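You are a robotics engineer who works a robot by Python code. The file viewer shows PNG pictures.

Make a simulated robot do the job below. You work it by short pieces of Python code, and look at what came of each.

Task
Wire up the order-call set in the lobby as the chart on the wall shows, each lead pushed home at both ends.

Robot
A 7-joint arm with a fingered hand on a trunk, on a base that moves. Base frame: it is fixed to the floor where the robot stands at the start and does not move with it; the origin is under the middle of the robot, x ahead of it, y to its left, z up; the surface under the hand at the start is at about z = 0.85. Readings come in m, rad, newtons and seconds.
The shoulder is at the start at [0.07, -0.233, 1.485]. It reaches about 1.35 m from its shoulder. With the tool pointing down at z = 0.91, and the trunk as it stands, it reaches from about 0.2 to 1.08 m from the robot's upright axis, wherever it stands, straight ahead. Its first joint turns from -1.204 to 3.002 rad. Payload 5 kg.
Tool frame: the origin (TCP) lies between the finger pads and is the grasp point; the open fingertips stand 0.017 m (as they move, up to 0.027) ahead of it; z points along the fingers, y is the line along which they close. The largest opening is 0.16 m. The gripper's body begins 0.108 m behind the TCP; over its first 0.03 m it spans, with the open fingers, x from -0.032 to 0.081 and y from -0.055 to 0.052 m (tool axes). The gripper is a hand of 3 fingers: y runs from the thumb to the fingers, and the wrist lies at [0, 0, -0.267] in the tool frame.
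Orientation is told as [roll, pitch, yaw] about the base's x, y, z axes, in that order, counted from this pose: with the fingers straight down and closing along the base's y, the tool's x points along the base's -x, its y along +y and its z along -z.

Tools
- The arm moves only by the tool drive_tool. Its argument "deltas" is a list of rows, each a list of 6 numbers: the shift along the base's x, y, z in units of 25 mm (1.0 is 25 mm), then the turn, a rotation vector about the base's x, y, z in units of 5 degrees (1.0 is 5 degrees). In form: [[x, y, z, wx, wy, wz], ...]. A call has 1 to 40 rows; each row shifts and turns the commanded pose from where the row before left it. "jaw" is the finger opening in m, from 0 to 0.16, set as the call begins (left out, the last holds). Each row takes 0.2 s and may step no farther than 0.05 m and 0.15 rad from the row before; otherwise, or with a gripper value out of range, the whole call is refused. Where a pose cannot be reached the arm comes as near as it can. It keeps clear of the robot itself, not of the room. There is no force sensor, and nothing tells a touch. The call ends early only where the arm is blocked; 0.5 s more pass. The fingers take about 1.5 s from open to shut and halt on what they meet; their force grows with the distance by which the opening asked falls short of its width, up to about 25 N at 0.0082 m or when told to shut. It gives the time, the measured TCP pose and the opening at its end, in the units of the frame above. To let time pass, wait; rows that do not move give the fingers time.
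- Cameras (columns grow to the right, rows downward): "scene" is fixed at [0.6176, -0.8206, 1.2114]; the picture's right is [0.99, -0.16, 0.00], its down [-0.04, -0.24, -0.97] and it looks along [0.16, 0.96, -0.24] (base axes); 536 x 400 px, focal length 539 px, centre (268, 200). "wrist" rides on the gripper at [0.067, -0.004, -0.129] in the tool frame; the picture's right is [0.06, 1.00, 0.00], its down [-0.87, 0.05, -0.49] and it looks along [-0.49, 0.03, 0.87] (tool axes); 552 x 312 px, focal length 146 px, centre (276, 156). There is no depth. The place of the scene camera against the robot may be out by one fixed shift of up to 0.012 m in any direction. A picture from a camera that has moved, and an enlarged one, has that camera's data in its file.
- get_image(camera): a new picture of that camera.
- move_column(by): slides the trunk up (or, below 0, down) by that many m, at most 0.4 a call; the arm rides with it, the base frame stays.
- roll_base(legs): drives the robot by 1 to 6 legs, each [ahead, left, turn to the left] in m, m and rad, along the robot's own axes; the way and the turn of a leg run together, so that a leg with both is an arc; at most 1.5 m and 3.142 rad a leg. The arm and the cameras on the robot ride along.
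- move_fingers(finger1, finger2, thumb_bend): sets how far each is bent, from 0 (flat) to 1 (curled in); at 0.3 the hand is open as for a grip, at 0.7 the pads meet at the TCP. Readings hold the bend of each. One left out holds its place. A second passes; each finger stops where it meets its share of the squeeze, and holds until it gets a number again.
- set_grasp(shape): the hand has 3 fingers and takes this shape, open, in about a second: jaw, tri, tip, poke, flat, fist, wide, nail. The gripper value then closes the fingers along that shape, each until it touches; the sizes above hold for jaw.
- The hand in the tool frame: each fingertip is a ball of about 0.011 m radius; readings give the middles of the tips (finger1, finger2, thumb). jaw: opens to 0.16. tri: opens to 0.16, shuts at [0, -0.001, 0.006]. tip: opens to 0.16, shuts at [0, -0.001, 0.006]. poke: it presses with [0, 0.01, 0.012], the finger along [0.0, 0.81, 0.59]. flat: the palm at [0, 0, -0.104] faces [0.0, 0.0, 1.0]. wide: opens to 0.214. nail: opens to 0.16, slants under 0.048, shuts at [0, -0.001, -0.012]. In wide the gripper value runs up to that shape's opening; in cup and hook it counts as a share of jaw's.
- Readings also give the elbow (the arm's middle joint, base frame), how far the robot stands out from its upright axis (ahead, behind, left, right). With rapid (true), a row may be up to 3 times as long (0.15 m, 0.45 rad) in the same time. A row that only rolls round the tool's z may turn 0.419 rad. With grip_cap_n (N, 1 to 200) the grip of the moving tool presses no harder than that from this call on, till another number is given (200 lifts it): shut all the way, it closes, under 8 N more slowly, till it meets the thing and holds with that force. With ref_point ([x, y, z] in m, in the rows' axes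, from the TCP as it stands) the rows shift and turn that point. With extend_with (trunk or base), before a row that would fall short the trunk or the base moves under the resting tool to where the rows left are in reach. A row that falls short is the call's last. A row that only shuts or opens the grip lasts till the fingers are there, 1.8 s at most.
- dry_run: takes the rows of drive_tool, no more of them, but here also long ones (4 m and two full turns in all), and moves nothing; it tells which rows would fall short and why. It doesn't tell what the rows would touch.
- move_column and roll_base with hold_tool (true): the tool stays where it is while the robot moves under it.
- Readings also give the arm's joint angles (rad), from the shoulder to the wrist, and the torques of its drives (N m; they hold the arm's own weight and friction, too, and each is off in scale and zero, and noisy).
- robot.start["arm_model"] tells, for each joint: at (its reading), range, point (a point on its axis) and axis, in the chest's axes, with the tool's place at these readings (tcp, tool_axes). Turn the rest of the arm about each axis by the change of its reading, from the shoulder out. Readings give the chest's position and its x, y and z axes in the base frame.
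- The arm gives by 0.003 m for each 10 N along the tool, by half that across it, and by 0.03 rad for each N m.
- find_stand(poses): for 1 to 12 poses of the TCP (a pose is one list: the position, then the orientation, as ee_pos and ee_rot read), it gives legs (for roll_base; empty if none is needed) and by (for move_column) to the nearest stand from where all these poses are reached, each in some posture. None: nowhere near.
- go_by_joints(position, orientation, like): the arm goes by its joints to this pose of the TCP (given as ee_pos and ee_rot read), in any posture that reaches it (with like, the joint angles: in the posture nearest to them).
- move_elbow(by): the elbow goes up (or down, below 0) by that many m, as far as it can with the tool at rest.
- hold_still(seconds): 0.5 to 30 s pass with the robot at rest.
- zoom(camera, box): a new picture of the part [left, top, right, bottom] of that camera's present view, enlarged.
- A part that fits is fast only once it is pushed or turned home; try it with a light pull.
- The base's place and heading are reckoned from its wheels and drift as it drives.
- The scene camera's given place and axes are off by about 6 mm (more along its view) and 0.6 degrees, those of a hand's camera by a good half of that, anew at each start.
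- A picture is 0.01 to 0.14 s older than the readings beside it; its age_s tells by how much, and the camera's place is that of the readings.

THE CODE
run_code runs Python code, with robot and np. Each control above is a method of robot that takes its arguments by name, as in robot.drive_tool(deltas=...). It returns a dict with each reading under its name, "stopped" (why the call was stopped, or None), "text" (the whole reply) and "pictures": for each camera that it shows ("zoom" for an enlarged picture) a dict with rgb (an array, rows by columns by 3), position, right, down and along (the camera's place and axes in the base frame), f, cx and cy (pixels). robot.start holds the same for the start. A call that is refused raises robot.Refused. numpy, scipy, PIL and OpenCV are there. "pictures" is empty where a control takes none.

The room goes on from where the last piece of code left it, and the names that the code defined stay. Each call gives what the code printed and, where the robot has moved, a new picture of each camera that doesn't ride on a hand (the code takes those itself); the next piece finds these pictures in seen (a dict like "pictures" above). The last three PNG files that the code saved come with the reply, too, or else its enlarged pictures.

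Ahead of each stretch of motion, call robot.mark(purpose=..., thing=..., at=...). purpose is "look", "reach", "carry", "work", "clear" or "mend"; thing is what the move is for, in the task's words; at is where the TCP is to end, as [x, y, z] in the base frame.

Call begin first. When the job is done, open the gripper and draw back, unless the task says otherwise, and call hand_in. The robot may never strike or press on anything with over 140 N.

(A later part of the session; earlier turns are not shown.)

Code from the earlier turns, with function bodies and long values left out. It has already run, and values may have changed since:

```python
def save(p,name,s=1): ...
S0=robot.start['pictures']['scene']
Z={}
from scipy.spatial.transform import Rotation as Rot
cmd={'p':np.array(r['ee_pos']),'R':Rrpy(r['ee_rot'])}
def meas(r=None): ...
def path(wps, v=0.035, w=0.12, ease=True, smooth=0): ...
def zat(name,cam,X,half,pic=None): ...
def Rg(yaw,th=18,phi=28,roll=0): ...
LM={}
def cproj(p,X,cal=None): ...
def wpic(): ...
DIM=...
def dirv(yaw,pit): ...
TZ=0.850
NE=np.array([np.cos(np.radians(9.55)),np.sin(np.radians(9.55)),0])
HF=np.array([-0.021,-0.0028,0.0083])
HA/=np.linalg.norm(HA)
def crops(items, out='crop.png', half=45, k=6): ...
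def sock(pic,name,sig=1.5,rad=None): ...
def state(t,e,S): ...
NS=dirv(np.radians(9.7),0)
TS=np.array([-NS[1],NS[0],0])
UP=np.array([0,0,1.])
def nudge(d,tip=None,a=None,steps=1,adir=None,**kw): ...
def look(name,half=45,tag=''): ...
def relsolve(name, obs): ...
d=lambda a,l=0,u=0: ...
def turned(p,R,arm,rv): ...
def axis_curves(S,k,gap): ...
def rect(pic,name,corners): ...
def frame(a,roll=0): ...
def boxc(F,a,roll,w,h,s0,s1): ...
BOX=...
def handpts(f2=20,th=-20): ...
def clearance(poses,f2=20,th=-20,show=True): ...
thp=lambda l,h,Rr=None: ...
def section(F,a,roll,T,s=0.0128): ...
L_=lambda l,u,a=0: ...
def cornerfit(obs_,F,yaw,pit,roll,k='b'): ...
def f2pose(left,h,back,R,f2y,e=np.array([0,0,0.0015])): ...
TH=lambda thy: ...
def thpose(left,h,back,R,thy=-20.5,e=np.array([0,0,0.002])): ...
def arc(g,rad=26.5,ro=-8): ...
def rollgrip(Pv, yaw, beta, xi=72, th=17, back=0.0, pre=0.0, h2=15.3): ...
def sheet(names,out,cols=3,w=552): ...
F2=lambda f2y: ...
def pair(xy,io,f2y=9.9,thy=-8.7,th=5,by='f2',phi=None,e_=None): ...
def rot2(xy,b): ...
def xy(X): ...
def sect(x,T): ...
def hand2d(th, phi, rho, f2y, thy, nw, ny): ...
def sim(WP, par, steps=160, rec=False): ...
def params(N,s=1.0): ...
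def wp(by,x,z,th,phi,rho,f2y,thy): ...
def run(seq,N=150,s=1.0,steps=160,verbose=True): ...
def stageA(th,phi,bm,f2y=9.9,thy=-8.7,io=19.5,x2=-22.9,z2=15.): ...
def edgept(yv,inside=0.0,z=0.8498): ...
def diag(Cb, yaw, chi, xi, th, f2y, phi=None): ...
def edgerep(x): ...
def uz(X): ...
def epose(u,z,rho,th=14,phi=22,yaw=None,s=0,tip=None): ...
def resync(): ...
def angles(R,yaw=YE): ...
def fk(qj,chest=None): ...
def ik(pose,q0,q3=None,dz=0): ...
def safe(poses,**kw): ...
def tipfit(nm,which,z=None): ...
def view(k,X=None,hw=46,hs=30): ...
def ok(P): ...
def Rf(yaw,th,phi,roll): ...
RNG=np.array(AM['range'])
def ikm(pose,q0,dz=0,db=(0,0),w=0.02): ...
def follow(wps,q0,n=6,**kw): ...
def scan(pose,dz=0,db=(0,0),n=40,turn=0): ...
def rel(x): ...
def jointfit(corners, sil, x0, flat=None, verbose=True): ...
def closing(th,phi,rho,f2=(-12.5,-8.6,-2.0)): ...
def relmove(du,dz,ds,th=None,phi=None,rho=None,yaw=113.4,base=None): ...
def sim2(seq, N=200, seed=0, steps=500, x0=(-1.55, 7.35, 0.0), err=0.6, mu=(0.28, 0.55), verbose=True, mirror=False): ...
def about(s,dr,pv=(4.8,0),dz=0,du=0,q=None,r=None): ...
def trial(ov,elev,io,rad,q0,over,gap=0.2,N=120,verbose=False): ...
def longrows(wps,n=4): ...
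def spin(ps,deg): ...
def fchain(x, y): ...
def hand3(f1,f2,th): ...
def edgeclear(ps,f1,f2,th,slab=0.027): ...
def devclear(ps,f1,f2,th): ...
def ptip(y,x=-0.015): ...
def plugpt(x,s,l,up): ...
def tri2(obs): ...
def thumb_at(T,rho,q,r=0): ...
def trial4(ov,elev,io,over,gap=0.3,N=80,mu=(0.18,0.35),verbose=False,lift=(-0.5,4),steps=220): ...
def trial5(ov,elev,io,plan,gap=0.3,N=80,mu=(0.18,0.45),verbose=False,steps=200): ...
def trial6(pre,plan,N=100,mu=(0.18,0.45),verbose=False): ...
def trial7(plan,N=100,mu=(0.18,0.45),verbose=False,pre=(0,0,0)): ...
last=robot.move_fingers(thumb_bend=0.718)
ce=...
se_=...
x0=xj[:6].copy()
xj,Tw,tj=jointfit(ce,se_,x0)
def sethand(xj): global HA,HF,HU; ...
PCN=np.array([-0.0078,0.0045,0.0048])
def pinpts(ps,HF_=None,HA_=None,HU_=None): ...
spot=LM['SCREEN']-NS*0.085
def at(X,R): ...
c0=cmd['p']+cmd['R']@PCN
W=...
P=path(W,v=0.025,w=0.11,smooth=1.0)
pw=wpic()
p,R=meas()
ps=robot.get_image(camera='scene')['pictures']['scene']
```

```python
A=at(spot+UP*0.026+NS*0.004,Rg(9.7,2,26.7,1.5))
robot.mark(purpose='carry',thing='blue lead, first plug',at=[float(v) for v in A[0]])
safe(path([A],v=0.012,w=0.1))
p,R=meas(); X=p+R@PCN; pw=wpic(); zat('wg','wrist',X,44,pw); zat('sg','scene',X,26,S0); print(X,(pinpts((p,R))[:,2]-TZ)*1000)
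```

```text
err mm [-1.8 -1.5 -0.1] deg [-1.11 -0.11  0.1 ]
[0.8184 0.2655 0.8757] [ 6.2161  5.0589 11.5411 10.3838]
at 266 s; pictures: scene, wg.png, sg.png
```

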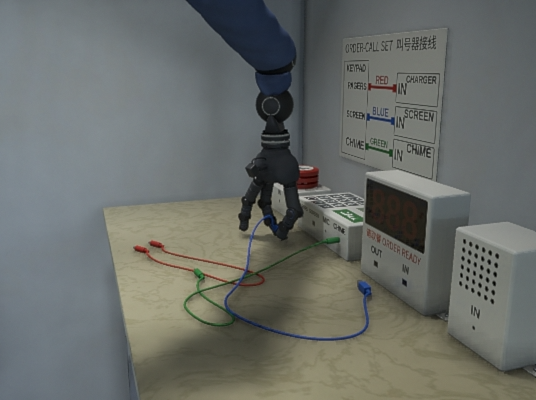

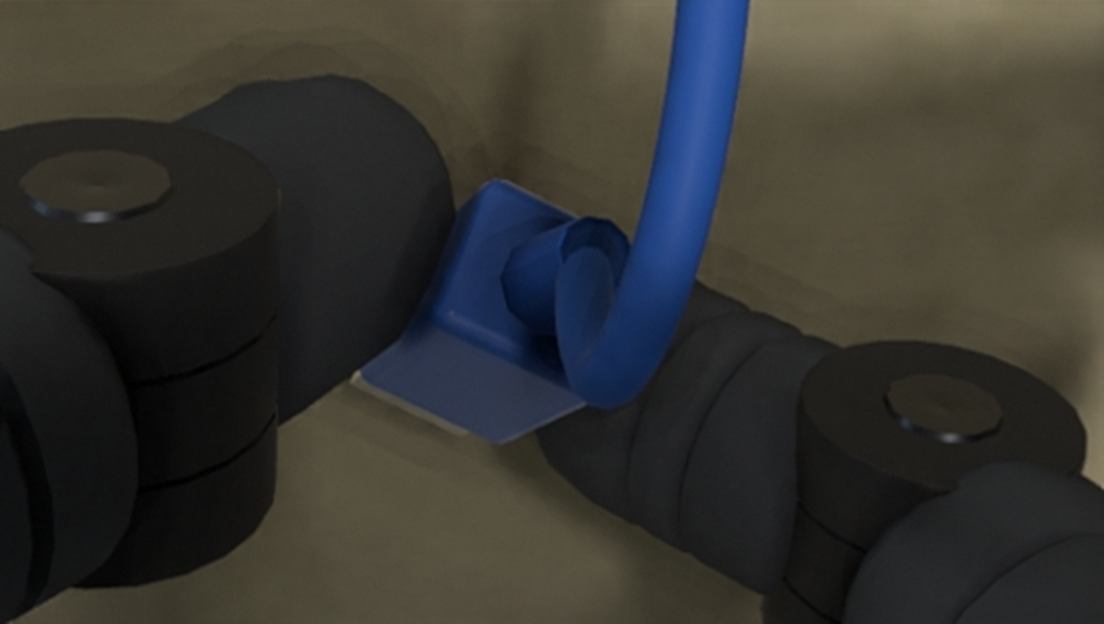

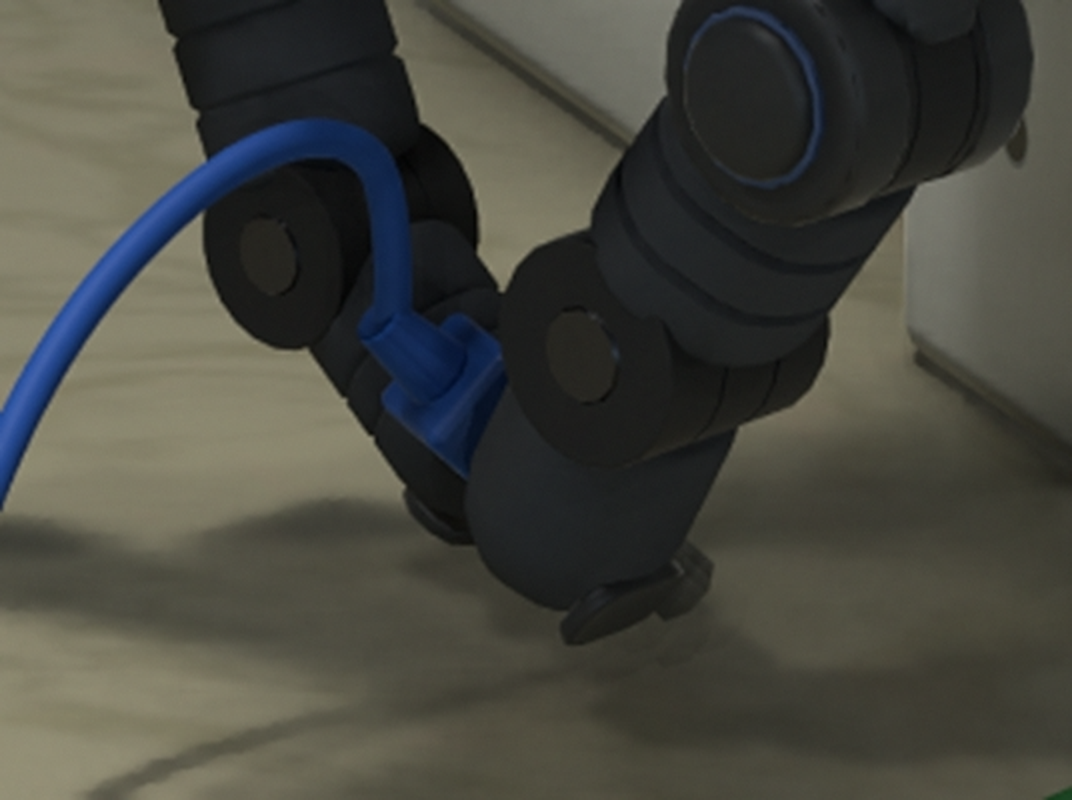

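```python
A1=at(spot+UP*0.0205+NS*0.003,Rg(9.7,1,26.7,1.5)); A2=at(spot+UP*0.0195-NS*0.001,Rg(9.7,-10,26.7,1.5))
print(devclear(A2,90,19,-11))
robot.mark(purpose='work',thing='blue lead, first plug',at=[float(v) for v in A2[0]])
safe(path([A1,A2],v=0.0015,w=0.035)); print(last['fingertips'],last['joint torques'])
p,R=meas(); X=p+R@PCN; pw=wpic(); zat('wh','wrist',X,44,pw); zat('sh','scene',X,26,S0); print(X,(pinpts((p,R))[:,2]-TZ)*1000)
```

```text
{'top': (3.1, 'thN')}
err mm [-2.1 -1.1 -1.6] deg [-1.08 -0.22  0.03]
[[0.0151, 0.09, 0.0056], [-0.0161, 0.0158, 0.0063], [0.0006, -0.0109, 0.0044]] [60.1, -3.89, 8.73, -3.46, 0.18, 0.15, 0.23]
[0.8132 0.265  0.8678] [-4.2124 -5.4581 -0.2298 -1.4754]
at 269 s; pictures: scene, wh.png, sh.png
```

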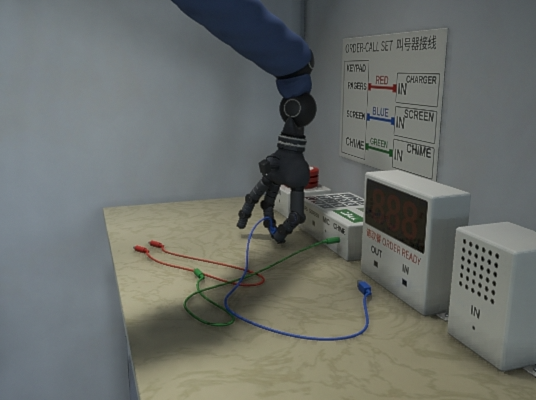

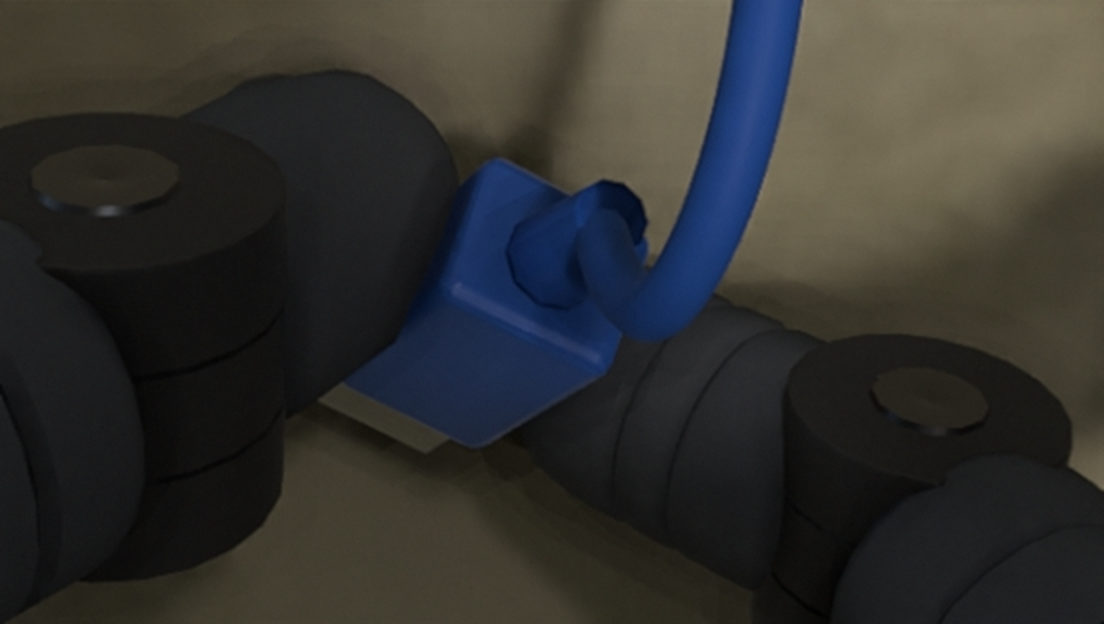

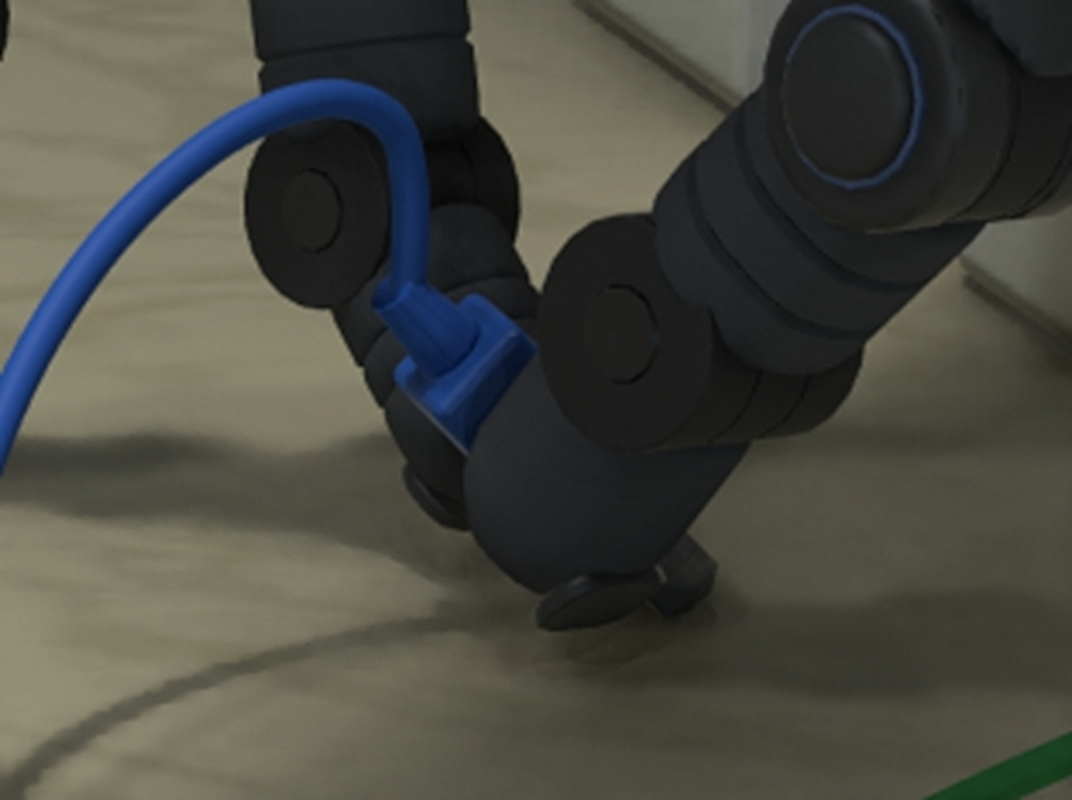

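```python
import inspect
print(cmd, last.keys())
print(HF,HA,HU)
save(Z['wh']['rgb'],'a.png') if False else None
```

```text
{'p': array([0.8126, 0.258 , 0.8749]), 'R': array([[-0.7909, -0.5863, -0.1755],
       [-0.595 ,  0.8037, -0.0038],
       [ 0.1433,  0.1014, -0.9845]])} dict_keys(['stopped', 'text', 'clock', 'ee_pos', 'ee_rot', 'finger_gap', 'shape', 'bend', 'fingertips', 'joint angles', 'joint torques', 'elbow', "joints allow a turn about the tool's z of", 'trunk travel left (down, up)', 'robot x, y, heading', 'stands out', 'chest position', 'chest axes', 'pictures'])
[-0.0173  0.0039  0.0133] [-0.6148 -0.2013  0.7626] [ 0.4101 -0.9075  0.0911]
at 269 s; pictures: none, as the robot has not moved
```

```python
save(Z['wh'],'a.png'); save(Z['sh'],'b.png')
print(Z['wh']['rgb'].shape,Z['sh']['rgb'].shape)
print(np.round(last['fingertips'],4), last['bend'], angles(meas()[1],9.7), np.round(last['joint angles'],2))
print(xj)
print(BOX)
print(DIM)
```

```text
(312, 552, 3) (400, 536, 3)
[[ 0.0151  0.09    0.0056]
 [-0.0161  0.0158  0.0063]
 [ 0.0006 -0.0109  0.0044]] [0.3, 0.68, 0.7] [-9.9614 26.736   0.3912] [ 1.41 -0.31 -2.01  0.67 -1.31  0.33  0.39]
[ 0.5314 -0.1544  0.8652  1.9971 -0.0455  0.6715 -0.0002  0.0005  0.001  -0.0012  0.0018 -0.0017 -0.0012  0.0016 -0.0009]
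{'screen': ([np.float64(0.935072590895017), -0.288, 0.85], [np.float64(1.0250725908950171), -0.094, 1.038]), 'chime': ([np.float64(0.935072590895017), -0.456, 0.85], [np.float64(1.0250725908950171), -0.346, 1.01]), 'keypad': ([np.float64(0.935072590895017), -0.036, 0.85], [np.float64(1.055072590895017), 0.221, 0.922]), 'charger': ([np.float64(0.935072590895017), 0.284, 0.85], [np.float64(1.055072590895017), 0.402, 0.922]), 'pagers': ([np.float64(0.945072590895017), 0.295, 0.92], [np.float64(1.0450725908950171), 0.392, 0.98]), 'wall': ([np.float64(1.055072590895017), -1, 0], [2, 1, 3])}
{'g': {'pin': 0.014, 'pr': 0.00175, 'L': 0.026, 'r': 0.006, 'boot': 0.0098}, 'r': {'pin': 0.0095, 'pr': 0.00275, 'L': 0.026, 'r': 0.0056, 'boot': 0.009}, 'b': {'pin': 0.013, 'L': 0.0255, 'w': 0.0127, 'h': 0.0147, 'boot': 0.01}}
at 269 s; pictures: a.png, b.png
```

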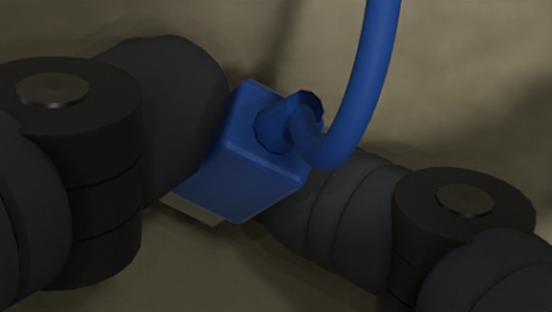

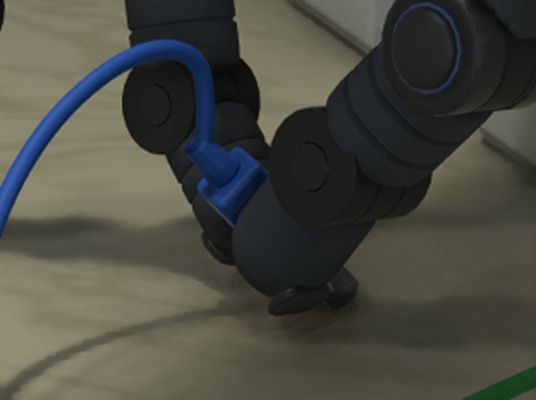

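```python
save(Z['wh'],'a.png',2); save(Z['sh'],'b.png',2)
p,R=meas(); F=p+R@HF; a=R@HA; u=R@HU
print(F,a,u)
```

```text
[0.8196 0.27   0.8579] [ 0.4736  0.1852 -0.861 ] [ 0.1928 -0.9757 -0.1038]
at 269 s; pictures: a.png, b.png
```

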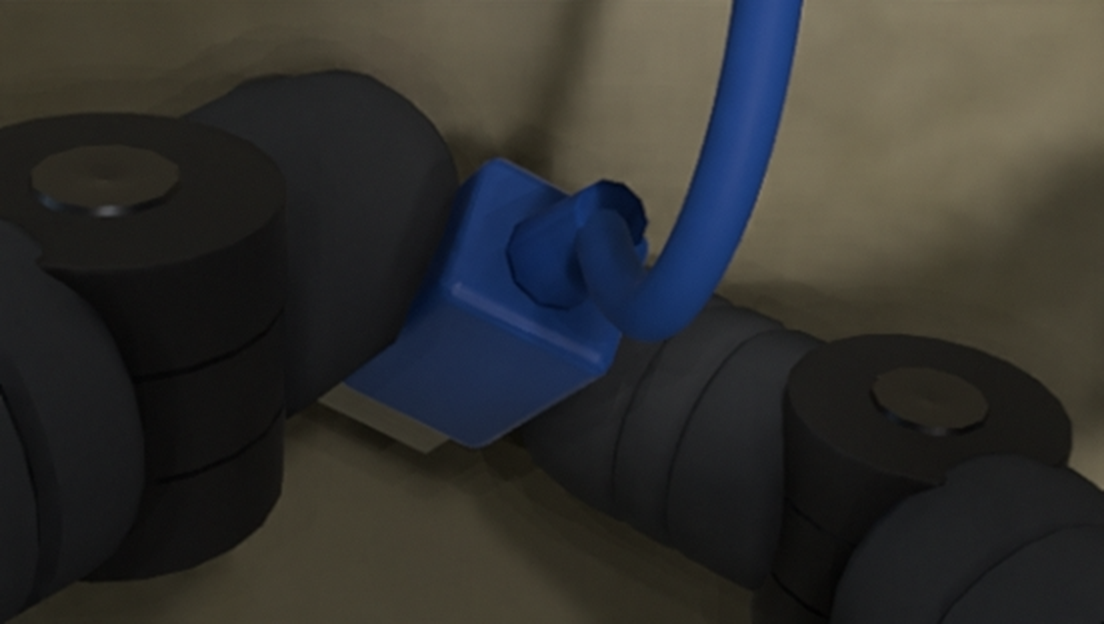

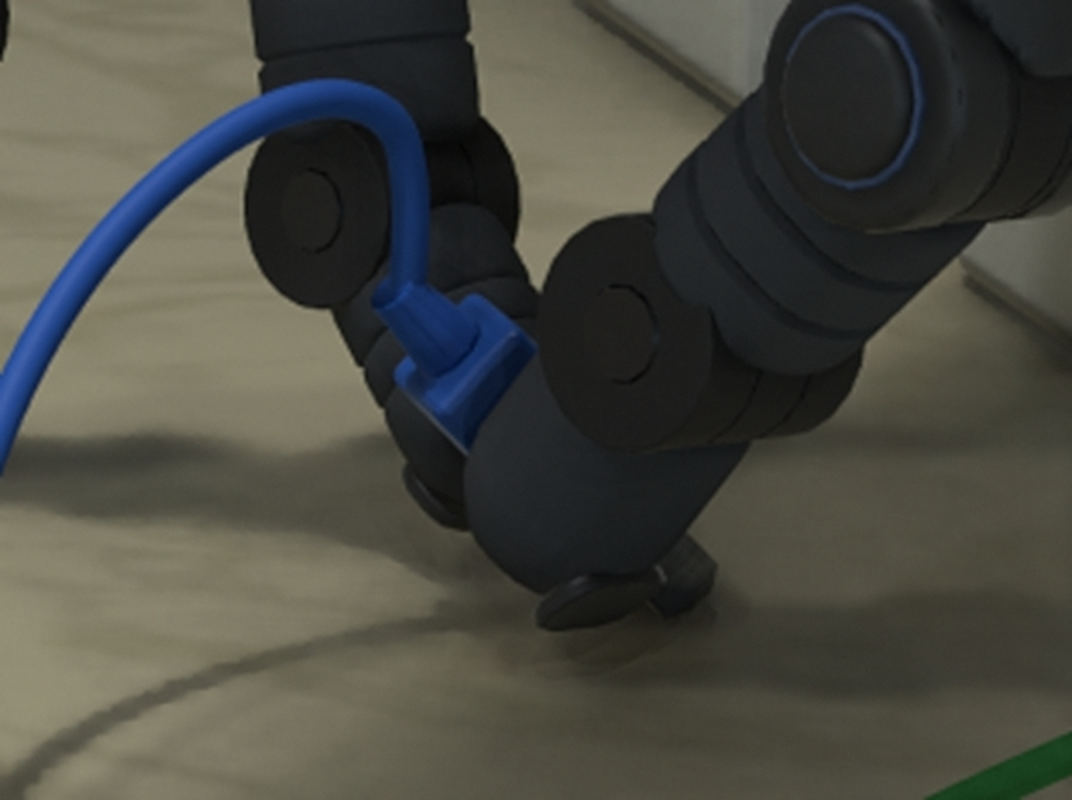

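```python
L=0.0255
cs=[('wh',L,-1,1,498,159),('wh',L,1,1,450,288),('wh',L,1,-1,606,372),('wh',0,1,-1,474,447),
    ('sh',L,1,1,533,345),('sh',L,-1,1,441,415),('sh',L,-1,-1,395,373),('sh',L,1,-1,478,295)]
sil=[('wh',2,330,72),('wh',2,420,108),('wh',2,455,170),('sh',2,467,490),('sh',2,490,550),('sh',2,478,440),('sh',1,385,415),('sh',1,405,458)]
x0=np.r_[F,np.radians([20,-50,90])]
xj,Tw,tj=jointfit(cs,sil,x0)
a=dirv(xj[3],xj[4]); n,u=frame(a,xj[5]); print(a,n,u, xj[:3])
print([np.round(((xj[:3]+a*0.0125+n*i*0.004+u*j*0.006)[2]-TZ)*1000,1) for i in(-1,1) for j in(-1,1)])
for c in cs: print(c, np.round(cproj(Z[c[0]],xj[:3]-a*c[1]+n*c[2]*0.00605+u*c[3]*0.00705-(xj[6:9] if c[0][0]=='w' else 0))))
```

```text
plug [348.4   9.7 374.6] [ 11.  -48.8  92.5] hand shift [-0.1  0.4  1.5] tips [[-14.9, 15.5, 5.4], [-0.2, -12.3, 4.9]] rms 0.93
f2 uz [339.6  18.7 389.8] left/up/behind [ -1.1 -15.3  12.4]
th uz [339.1  19.1 358.4] left/up/behind [-0.4 16.1 13.5]
chi 133 gap 0.4 | xi 124 gap -1.0 | iota 91.3 | th_eff 38.8
  s 0 [[353.3, 14.1], [343.7, 5.7], [343.6, 5.3]] (BL,BR,TR)
  s 0.0128 [[344.9, 23.7], [335.3, 15.3], [335.2, 14.9]] (BL,BR,TR)
  s 0.0255 [[336.5, 33.3], [326.9, 24.9], [326.8, 24.5]] (BL,BR,TR)
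[ 0.6466  0.1259 -0.7524] [0.7463 0.1    0.6581] [ 0.1581 -0.987  -0.0293] [0.8234 0.265  0.8595]
[np.float64(-2.4), np.float64(-2.7), np.float64(2.9), np.float64(2.5)]
('wh', 0.0255, -1, 1, 498, 159) [500. 157.]
('wh', 0.0255, 1, 1, 450, 288) [445. 289.]
('wh', 0.0255, 1, -1, 606, 372) [605. 374.]
('wh', 0, 1, -1, 474, 447) [478. 446.]
('sh', 0.0255, 1, 1, 533, 345) [525. 337.]
('sh', 0.0255, -1, 1, 441, 415) [441. 418.]
('sh', 0.0255, -1, -1, 395, 373) [398. 376.]
('sh', 0.0255, 1, -1, 478, 295) [481. 296.]
at 269 s; pictures: none, as the robot has not moved
```

```python
sethand(xj)
for Lp in (0.009,0.010,0.011,0.012,0.013):
    print(Lp,np.round(cproj(Z['wh'],xj[:3]+a*Lp+n*0.004-u*0.006-xj[6:9])))
def blue_pose(Ft,a_=None,u_=None,HF_=None,HA_=None,HU_=None):
    a_=NS if a_ is None else a_; u_=-TS if u_ is None else u_
    HF_=HF if HF_ is None else HF_; HA_=HA if HA_ is None else HA_; HU_=HU if HU_ is None else HU_
    A=np.column_stack([HA_,HU_,np.cross(HA_,HU_)]); B=np.column_stack([a_,u_,np.cross(a_,u_)])
    R=Rot.from_matrix(B@A.T).as_matrix(); return (np.array(Ft)-R@HF_,R)
for d in (0.0135,0.005,0.0):
    P=blue_pose(LM['SCREEN']-NS*d); print(d,angles(P[1],9.7),[ (f1,devclear(P,f1,16,-12)) for f1 in (90,50,27)])
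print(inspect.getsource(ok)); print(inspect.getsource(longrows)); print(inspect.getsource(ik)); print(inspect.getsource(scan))
print(ok(blue_pose(LM['SCREEN']-NS*0.005)))
```

```text
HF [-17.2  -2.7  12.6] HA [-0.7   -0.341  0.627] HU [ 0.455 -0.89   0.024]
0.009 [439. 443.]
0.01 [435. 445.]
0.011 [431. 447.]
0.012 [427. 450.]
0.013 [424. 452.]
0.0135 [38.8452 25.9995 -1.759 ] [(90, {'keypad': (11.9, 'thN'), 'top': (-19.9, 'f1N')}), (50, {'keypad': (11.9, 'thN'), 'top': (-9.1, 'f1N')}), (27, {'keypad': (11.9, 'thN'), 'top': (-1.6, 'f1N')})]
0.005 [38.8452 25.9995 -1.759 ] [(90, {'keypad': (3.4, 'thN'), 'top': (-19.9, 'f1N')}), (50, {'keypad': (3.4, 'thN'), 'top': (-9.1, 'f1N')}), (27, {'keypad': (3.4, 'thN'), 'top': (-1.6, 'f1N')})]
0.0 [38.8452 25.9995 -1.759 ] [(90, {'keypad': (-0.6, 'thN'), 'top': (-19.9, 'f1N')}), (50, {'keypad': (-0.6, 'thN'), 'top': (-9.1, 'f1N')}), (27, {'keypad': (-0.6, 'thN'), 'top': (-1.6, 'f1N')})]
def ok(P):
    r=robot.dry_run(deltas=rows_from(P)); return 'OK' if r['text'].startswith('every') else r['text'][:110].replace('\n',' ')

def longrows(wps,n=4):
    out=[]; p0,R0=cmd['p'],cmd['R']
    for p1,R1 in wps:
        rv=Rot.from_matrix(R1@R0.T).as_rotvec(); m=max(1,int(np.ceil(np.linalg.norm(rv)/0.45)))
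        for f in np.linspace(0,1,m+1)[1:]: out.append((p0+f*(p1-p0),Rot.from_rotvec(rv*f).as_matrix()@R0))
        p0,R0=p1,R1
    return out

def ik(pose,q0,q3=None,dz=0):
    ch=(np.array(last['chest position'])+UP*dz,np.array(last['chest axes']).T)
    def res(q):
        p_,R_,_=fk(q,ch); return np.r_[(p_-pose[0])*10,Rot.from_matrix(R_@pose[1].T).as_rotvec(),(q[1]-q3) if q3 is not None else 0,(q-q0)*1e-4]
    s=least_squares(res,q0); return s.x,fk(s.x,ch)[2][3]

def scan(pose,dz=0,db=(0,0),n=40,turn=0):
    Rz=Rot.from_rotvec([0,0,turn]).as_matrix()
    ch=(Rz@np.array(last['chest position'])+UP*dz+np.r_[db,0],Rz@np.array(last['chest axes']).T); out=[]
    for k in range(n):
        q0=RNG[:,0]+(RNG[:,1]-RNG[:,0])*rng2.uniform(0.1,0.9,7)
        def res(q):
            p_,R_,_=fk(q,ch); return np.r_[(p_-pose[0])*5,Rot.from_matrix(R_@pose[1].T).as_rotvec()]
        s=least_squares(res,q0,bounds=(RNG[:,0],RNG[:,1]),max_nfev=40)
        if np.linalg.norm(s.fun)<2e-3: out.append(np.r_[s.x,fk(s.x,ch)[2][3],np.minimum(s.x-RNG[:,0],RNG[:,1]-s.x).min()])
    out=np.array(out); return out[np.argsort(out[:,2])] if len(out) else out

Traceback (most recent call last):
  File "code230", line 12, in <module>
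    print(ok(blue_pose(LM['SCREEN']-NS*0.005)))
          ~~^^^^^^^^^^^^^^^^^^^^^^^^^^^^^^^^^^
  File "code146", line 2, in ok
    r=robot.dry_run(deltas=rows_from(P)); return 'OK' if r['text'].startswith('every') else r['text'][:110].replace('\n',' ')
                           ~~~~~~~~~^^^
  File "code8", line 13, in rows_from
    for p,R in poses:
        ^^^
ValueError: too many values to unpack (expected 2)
at 269 s; pictures: none, as the robot has not moved
```

```python
print(devclear(meas(),90,16,-12), devclear((cmd['p'],cmd['R']),90,16,-12))
for th_,dn,dz in ((-16,0.002,0.0195),(-22,0.003,0.0195),(-22,0.003,0.020),(-24,0.003,0.020)):
    P=at(spot+UP*dz-NS*dn,Rg(9.7,th_,26.7,1.5)); print(th_,devclear(P,90,16,-12),ok(path([P],v=0.004,w=0.03)), np.round(ik(P,np.array(last['joint angles']),last['joint angles'][1])[0],2))
for th_ in (24,27,30):
    Rr=Rg(9.7,th_,26,-1.8); P=at(LM['SCREEN']-NS*0.013,Rr); print(th_,[ (f1,devclear(P,f1,16,-12)) for f1 in (40,27,20)], ok(longrows([P])))
print(RNG)
```

```text
{'top': (0.7, 'f2N')} {'keypad': (39.9, 'th2'), 'top': (2.8, 'f2N')}
-16 {'keypad': (34.8, 'th3'), 'top': (2.4, 'thN')} OK [ 1.45 -0.35 -2.24  0.63 -1.17  0.64  0.45]
-22 {'keypad': (28.8, 'th3'), 'top': (2.0, 'thN')} OK [ 1.53 -0.4  -2.61  0.7  -0.73  1.02  0.81]
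-22 {'keypad': (28.9, 'th3'), 'top': (2.5, 'thN')} OK [ 1.53 -0.4  -2.61  0.7  -0.73  1.02  0.81]
-24 {'keypad': (26.4, 'th3'), 'top': (2.4, 'thN')} OK [ 1.54 -0.42 -2.73  0.7  -0.51  1.13  0.99]
24 [(40, {'keypad': (-0.6, 'thN'), 'top': (2.7, 'f1N')}), (27, {'keypad': (-0.6, 'thN'), 'top': (5.5, 'f1N')}), (20, {'keypad': (-0.6, 'thN'), 'top': (7.2, 'f1N')})] OK
27 [(40, {'keypad': (-0.6, 'thN'), 'top': (1.0, 'f1N')}), (27, {'keypad': (-0.6, 'thN'), 'top': (4.2, 'f1N')}), (20, {'keypad': (-0.6, 'thN'), 'top': (6.0, 'f1N')})] OK
30 [(40, {'keypad': (-0.6, 'thN'), 'top': (-0.5, 'f1N')}), (27, {'keypad': (-0.6, 'thN'), 'top': (2.9, 'f1N')}), (20, {'keypad': (-0.6, 'thN'), 'top': (4.9, 'f1N')})] OK
[[-1.1519  2.9671]
 [-0.4014  2.5656]
 [-2.5656  2.5656]
 [ 0.0349  2.5133]
 [-1.4661  1.4661]
 [-2.0071  2.0071]
 [-3.002   3.002 ]]
at 269 s; pictures: scene
```

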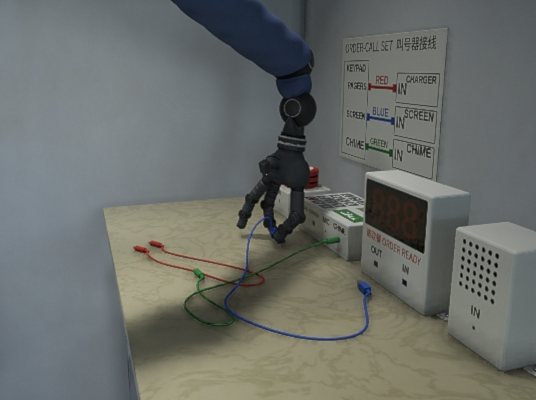

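```python
P=at(spot+UP*0.0197-NS*0.003,Rg(9.7,-21,26.7,1.5))
robot.mark(purpose='work',thing='blue lead plug (turn it in the pinch)',at=[float(v) for v in P[0]])
r=safe(path([P],v=0.004,w=0.022))
view('i',spot+UP*0.018); print(devclear(meas(),90,16,-12),np.round(last['fingertips'],4))
```

```text
err mm [-6.  -5.9  0.1] deg [ 1.11 -3.66 -0.52]
f2 [331.6  19.9 389.2] th [337.4  17.5 343.9] [  1.9809 -62.9534  17.2013] [ 1.54 -0.4  -2.54  0.74 -0.89  0.91  0.71]
{'keypad': (39.6, 'palm'), 'top': (2.7, 'thN')} [[ 0.0151  0.09    0.0056]
 [-0.0161  0.0158  0.0063]
 [ 0.0006 -0.0109  0.0044]]
at 272 s; pictures: scene, wi.png, si.png
```

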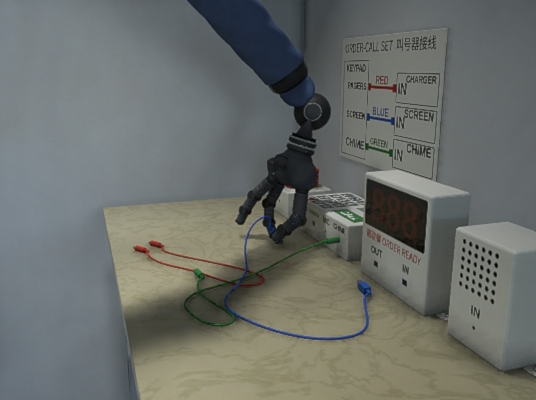

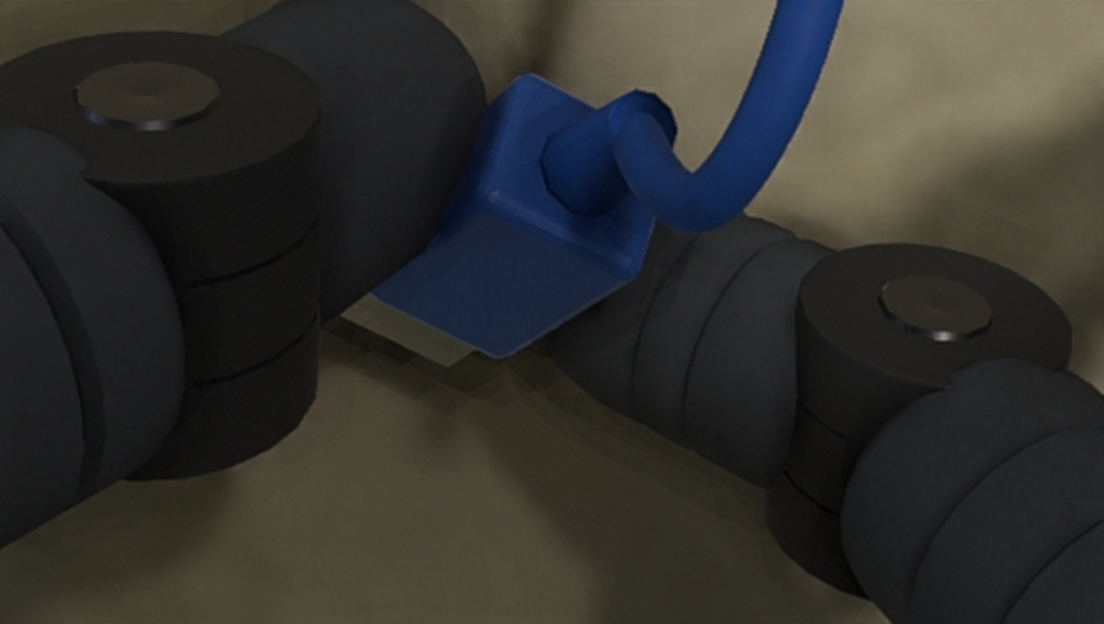

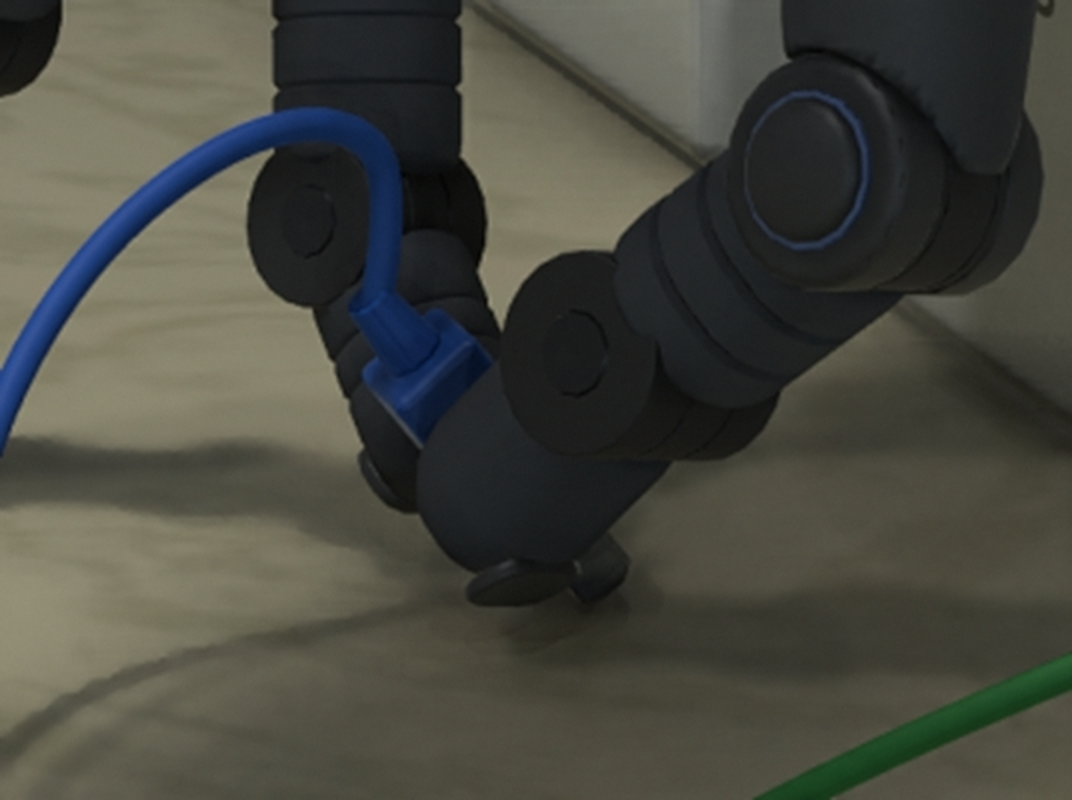

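```python
cs=[('wi',L,-1,1,527,74),('wi',L,1,1,487,197),('wi',L,1,-1,636,278),('wi',0,1,-1,501,357),
    ('si',L,1,1,473,344),('si',L,-1,1,401,414),('si',L,-1,-1,363,378),('si',L,1,-1,437,310)]
sil=[('wi',2,450,27),('wi',2,484,95),('si',2,417,490),('si',2,440,540),('si',2,428,440),('si',1,355,420),('si',1,385,470)]
p,R=meas(); x0=np.r_[p+R@HF,np.radians([11,-50,92])]
xj,Tw,tj=jointfit(cs,sil,x0)
a=dirv(xj[3],xj[4]); n,u=frame(a,xj[5]); print(a,n,u, xj[:3])
print([np.round(((xj[:3]+a*0.0125+n*i*0.004+u*j*0.006)[2]-TZ)*1000,1) for i in(-1,1) for j in(-1,1)])
for c in cs: print(c, np.round(cproj(Z[c[0]],xj[:3]-a*c[1]+n*c[2]*0.00605+u*c[3]*0.00705-(xj[6:9] if c[0][0]=='w' else 0))))
sethand(xj); print(angles(R,9.7), last['text'][:300])
for d in (0.0135,0.005):
    P=blue_pose(LM['SCREEN']-NS*d); print(d,angles(P[1],9.7),[ (f1,devclear(P,f1,16,-12)) for f1 in (50,27,20)])
```

```text
plug [343.   10.5 372.5] [  9.7 -52.1  90.7] hand shift [0.  0.3 1. ] tips [[-15.0, 14.4, 5.1], [-0.8, -11.7, 4.6]] rms 0.57
f2 uz [334.2  20.9 384.8] left/up/behind [ -0.7 -12.3  13.6]
th uz [333.3  20.6 355. ] left/up/behind [-1.3 17.5 14. ]
chi 145 gap -1.8 | xi 116 gap -0.3 | iota 88.9 | th_eff 34.8
  s 0 [[348.1, 14.5], [338.1, 6.7], [338.0, 6.6]] (BL,BR,TR)
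  s 0.0128 [[340.2, 24.6], [330.2, 16.8], [330.1, 16.7]] (BL,BR,TR)
  s 0.0255 [[332.4, 34.6], [322.4, 26.8], [322.3, 26.7]] (BL,BR,TR)
[ 0.606   0.1035 -0.7887] [0.7795 0.1203 0.6147] [ 0.1585 -0.9873 -0.0078] [0.8184 0.262  0.8603]
[np.float64(-1.9), np.float64(-2.0), np.float64(3.0), np.float64(2.9)]
('wi', 0.0255, -1, 1, 527, 74) [529.  72.]
('wi', 0.0255, 1, 1, 487, 197) [485. 198.]
('wi', 0.0255, 1, -1, 636, 278) [638. 276.]
('wi', 0, 1, -1, 501, 357) [500. 358.]
('si', 0.0255, 1, 1, 473, 344) [476. 345.]
('si', 0.0255, -1, 1, 401, 414) [400. 412.]
('si', 0.0255, -1, -1, 363, 378) [363. 378.]
('si', 0.0255, 1, -1, 437, 310) [438. 312.]
HF [-19.6  -2.   11.9] HA [-0.722 -0.389  0.571] HU [ 0.459 -0.888 -0.025]
[-17.1852  26.2766   2.1199] clock: 272.1
ee_pos: [0.8058, 0.2519, 0.8759]
ee_rot: [0.17, 0.251, 0.655]
finger_gap: 0.088
shape: fingers
bend: [0.3, 0.68, 0.7]
fingertips: [[0.0151, 0.09, 0.0056], [-0.0161, 0.0158, 0.0063], [0.0006, -0.0109, 0.0044]]
joint angles: [1.538, -0.401, -2.536, 0.738, -0.89, 0.908, 0.714]
joint torque
0.0135 [34.8455 28.3192  1.7402] [(50, {'keypad': (12.7, 'thN'), 'top': (-6.3, 'f1N')}), (27, {'keypad': (12.7, 'thN'), 'top': (-0.5, 'f1N')}), (20, {'keypad': (12.7, 'thN'), 'top': (1.5, 'f1N')})]
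0.005 [34.8455 28.3192  1.7402] [(50, {'keypad': (4.2, 'thN'), 'top': (-6.3, 'f1N')}), (27, {'keypad': (4.2, 'thN'), 'top': (-0.5, 'f1N')}), (20, {'keypad': (4.2, 'thN'), 'top': (1.5, 'f1N')})]
at 272 s; pictures: none, as the robot has not moved
```

```python
p,R=meas(); Xp=p+R@PCN; print(Xp-spot)
P=at(Xp-UP*0.0022,Rg(9.7,-16.5,26.5,1.8))
print(devclear(P,90,16,-12), ok(path([P],v=0.004,w=0.022)))
```

```text
[-0.0085 -0.0063  0.0201]
{'keypad': (38.9, 'palm'), 'top': (0.7, 'thN')} OK
at 272 s; pictures: scene
```

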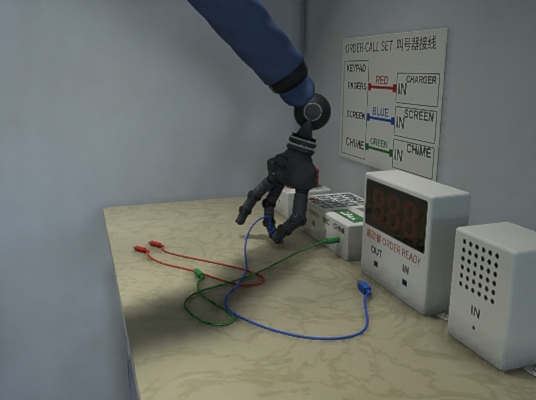

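```python
old=(cmd['p'].copy(),cmd['R'].copy()); print(last['stopped'], last['text'][-600:])
K='fingertips at the last pose, as now bent (base frame)'
r=robot.dry_run(deltas=[[0]*6]); print(r['text'])
tl=np.array(last['fingertips']); print(old[0]+tl@old[1].T); print(meas()[0]+tl@meas()[1].T)
```

```text
None .088
shape: fingers
bend: [0.3, 0.68, 0.7]
fingertips: [[0.0151, 0.09, 0.0056], [-0.0161, 0.0158, 0.0063], [0.0006, -0.0109, 0.0044]]
joint angles: [1.538, -0.401, -2.536, 0.738, -0.89, 0.908, 0.714]
joint torques: [59.0, 0.28, 5.11, -9.42, 0.01, 0.33, 0.31]
elbow: [0.5782, 0.0034, 1.4333]
joints allow a turn about the tool's z of: [0.0, -3.665]
trunk travel left (down, up): [-0.871, 0.069]
robot x, y, heading: [-0.0001, -0.0002, -0.001]
stands out: [0.943, 0.28, 0.335, 0.324]
chest position: [0.0085, 0.0011, 1.4805]
chest axes: [[1.0, 0.0, -0.0055], [0.0, 1.0, -0.0002], [0.0055, 0.0002, 1.0]]
every row is in reach
fingertips at the last pose, as now bent (base frame): [[0.742, 0.316, 0.889], [0.807, 0.274, 0.87], [0.811, 0.243, 0.87]]
[[0.7479 0.3212 0.8918]
 [0.8126 0.2799 0.8678]
 [0.8159 0.2485 0.8698]]
[[0.7415 0.3156 0.8891]
 [0.8073 0.2741 0.8685]
 [0.8102 0.2427 0.8701]]
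at 272 s; pictures: scene
```

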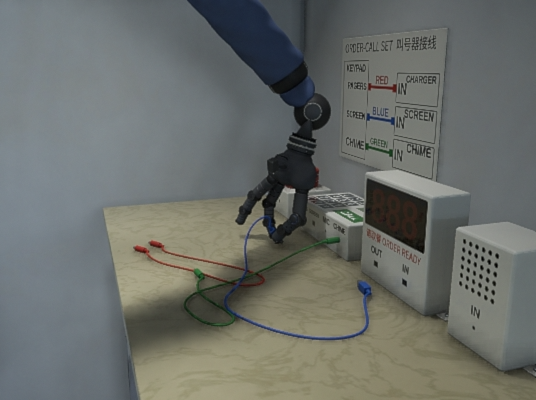

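```python
resync()
P=(cmd['p']-UP*0.0026,cmd['R'].copy())
robot.mark(purpose='work',thing='blue lead plug (turn it in the pinch)',at=[float(v) for v in P[0]])
r=safe(path([P],v=0.0007,w=0.022))
view('j',spot+UP*0.018-NS*0.008); print(devclear(meas(),90,16,-12),np.round(last['fingertips'],4))
```

```text
R diff deg [ 1.4  -1.75 -0.07]
err [-0.2 -0.  -0.8]
err mm [-0.2  1.   0.6] deg [-0.01 -0.08 -0.04]
f2 [331.8  18.7 390.2] th [337.6  16.3 344.9] [  1.9724 -63.0012  17.123 ] [ 1.53 -0.4  -2.54  0.73 -0.89  0.91  0.71]
{'keypad': (38.5, 'palm'), 'top': (1.6, 'thN')} [[ 0.0151  0.09    0.0056]
 [-0.0161  0.0158  0.0063]
 [ 0.0006 -0.0109  0.0044]]
at 274 s; pictures: scene, wj.png, sj.png
```

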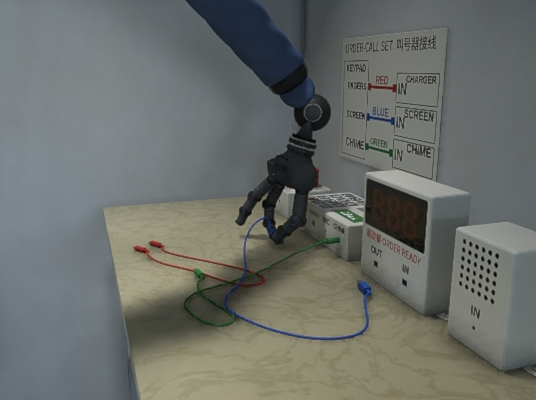

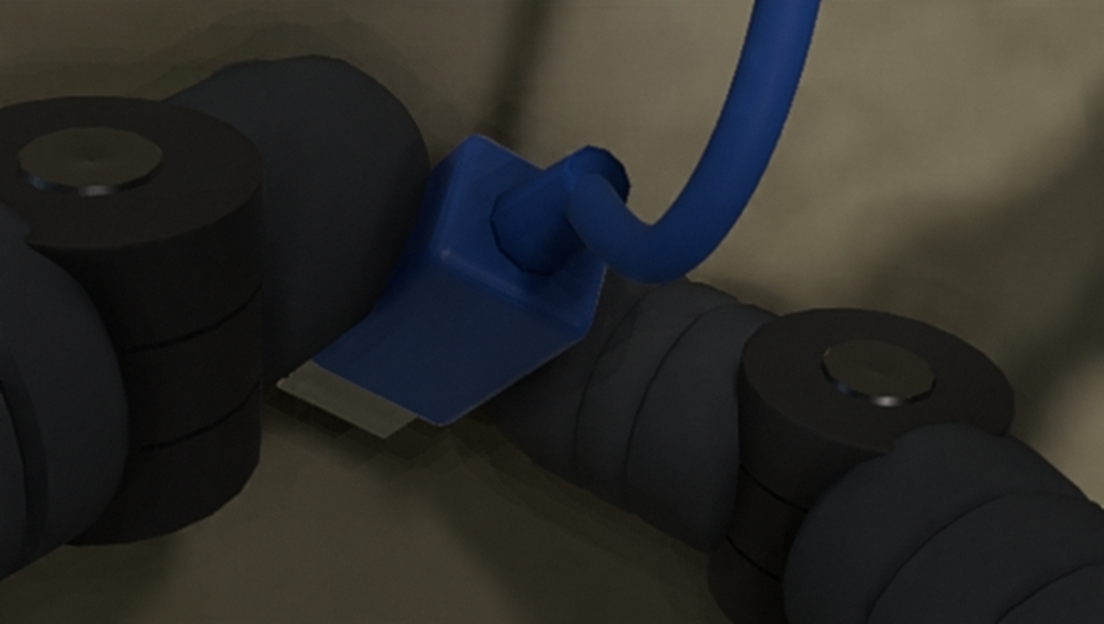

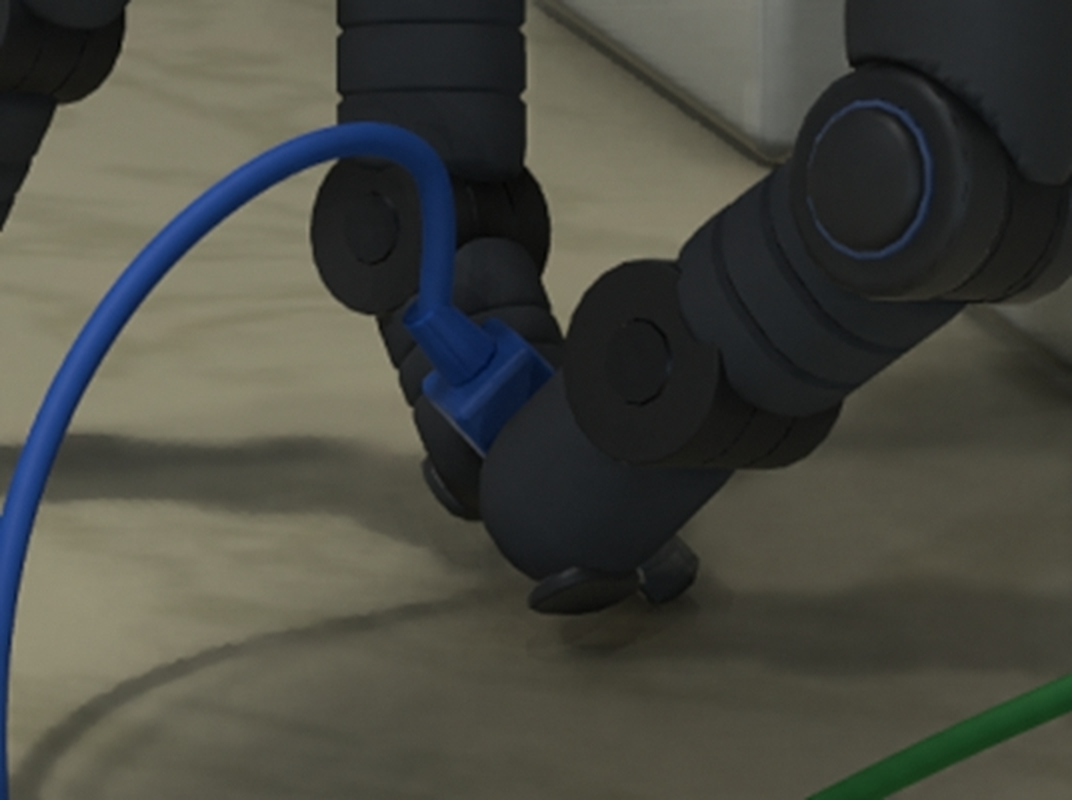

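```python
def bfit(cs,sil,x0=None):
    global xj,Tw,tj
    p,R=meas()
    if x0 is None:
        a=R@HA; u=R@HU; n0,u0=frame(a,0); x0=np.r_[p+R@HF,np.arctan2(a[1],a[0]),np.arcsin(a[2]),np.arctan2(-u@n0,u@u0)]
    xj,Tw,tj=jointfit(cs,sil,x0)
    a=dirv(xj[3],xj[4]); n,u=frame(a,xj[5])
    print([np.round(cproj(Z[c[0]],xj[:3]-a*c[1]+n*c[2]*0.00605+u*c[3]*0.00705-(xj[6:9] if c[0][0]=='w' else 0))-c[4:]).tolist() for c in cs])
    print('pin corners z',[round(float((xj[:3]+a*0.0125+n*i*0.004+u*j*0.006)[2]-TZ)*1000,1) for i in(-1,1) for j in(-1,1)])
    sethand(xj)
cs=[('wj',L,-1,1,477,135),('wj',L,1,1,438,257),('wj',L,1,-1,585,338),('wj',0,1,-1,441,425),('wj',0,1,1,312,361),
    ('sj',L,1,1,527,350),('sj',L,-1,1,459,424),('sj',L,-1,-1,422,386),('sj',L,1,-1,492,319)]
sil=[('wj',2,390,80),('wj',2,427,155),('sj',2,480,495),('sj',2,503,550),('sj',2,491,448),('sj',1,416,425),('sj',1,445,476)]
bfit(cs,sil)
for d in (0.0135,0.005):
    P=blue_pose(LM['SCREEN']-NS*d); print(d,angles(P[1],9.7),[ (f1,devclear(P,f1,16,-12)) for f1 in (50,27,20)])
```

```text
plug [342.8   9.7 371.4] [  8.3 -49.9  89.9] hand shift [-0.2  0.4  1.1] tips [[-15.0, 14.0, 5.6], [0.0, -13.2, 5.2]] rms 0.68
f2 uz [334.2  19.2 385.5] left/up/behind [ -0.7 -13.9  13. ]
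th uz [333.   18.9 354.5] left/up/behind [-1.3 17.1 13.1]
chi 137 gap -0.9 | xi 117 gap -0.6 | iota 88.9 | th_eff 32.7
  s 0 [[347.9, 13.8], [338.1, 5.6], [337.8, 5.6]] (BL,BR,TR)
  s 0.0128 [[339.6, 23.6], [329.9, 15.4], [329.6, 15.4]] (BL,BR,TR)
  s 0.0255 [[331.4, 33.3], [321.7, 25.1], [321.4, 25.1]] (BL,BR,TR)
[[1.0, -1.0], [-1.0, -0.0], [4.0, -1.0], [2.0, 2.0], [-3.0, -1.0], [4.0, 2.0], [-1.0, -3.0], [-0.0, 2.0], [3.0, 0.0]]
pin corners z [-2.6, -2.6, 2.5, 2.5]
HF [-18.3  -3.8  11.7] HA [-0.734 -0.411  0.541] HU [ 0.472 -0.881 -0.029]
0.0135 [32.7498 29.2212  1.9795] [(50, {'keypad': (12.4, 'thN'), 'top': (-4.8, 'f1N')}), (27, {'keypad': (12.4, 'thN'), 'top': (0.8, 'f1N')}), (20, {'keypad': (12.4, 'thN'), 'top': (2.6, 'f1N')})]
0.005 [32.7498 29.2212  1.9795] [(50, {'keypad': (3.9, 'thN'), 'top': (-4.8, 'f1N')}), (27, {'keypad': (3.9, 'thN'), 'top': (0.8, 'f1N')}), (20, {'keypad': (3.9, 'thN'), 'top': (2.6, 'f1N')})]
at 274 s; pictures: none, as the robot has not moved
```

```python
P=(cmd['p']-UP*0.0018,cmd['R'].copy())
robot.mark(purpose='work',thing='blue lead plug (turn it in the pinch)',at=[float(v) for v in P[0]])
r=safe(path([P],v=0.0007,w=0.022))
view('k',spot+UP*0.018-NS*0.008); print(devclear(meas(),90,16,-12),np.round(last['fingertips'],4))
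```

```text
err mm [-1.1 -0.9  0.1] deg [-0.01 -0.08 -0.04]
f2 [330.6  16.4 388.4] th [336.4  14.  343.1] [  1.9724 -63.0012  17.123 ] [ 1.53 -0.4  -2.54  0.73 -0.89  0.91  0.71]
{'keypad': (36.8, 'palm'), 'top': (-0.7, 'thN')} [[ 0.0151  0.09    0.0056]
 [-0.0158  0.0147  0.0056]
 [ 0.0003 -0.0088  0.0028]]
at 276 s; pictures: scene, wk.png, sk.png
```

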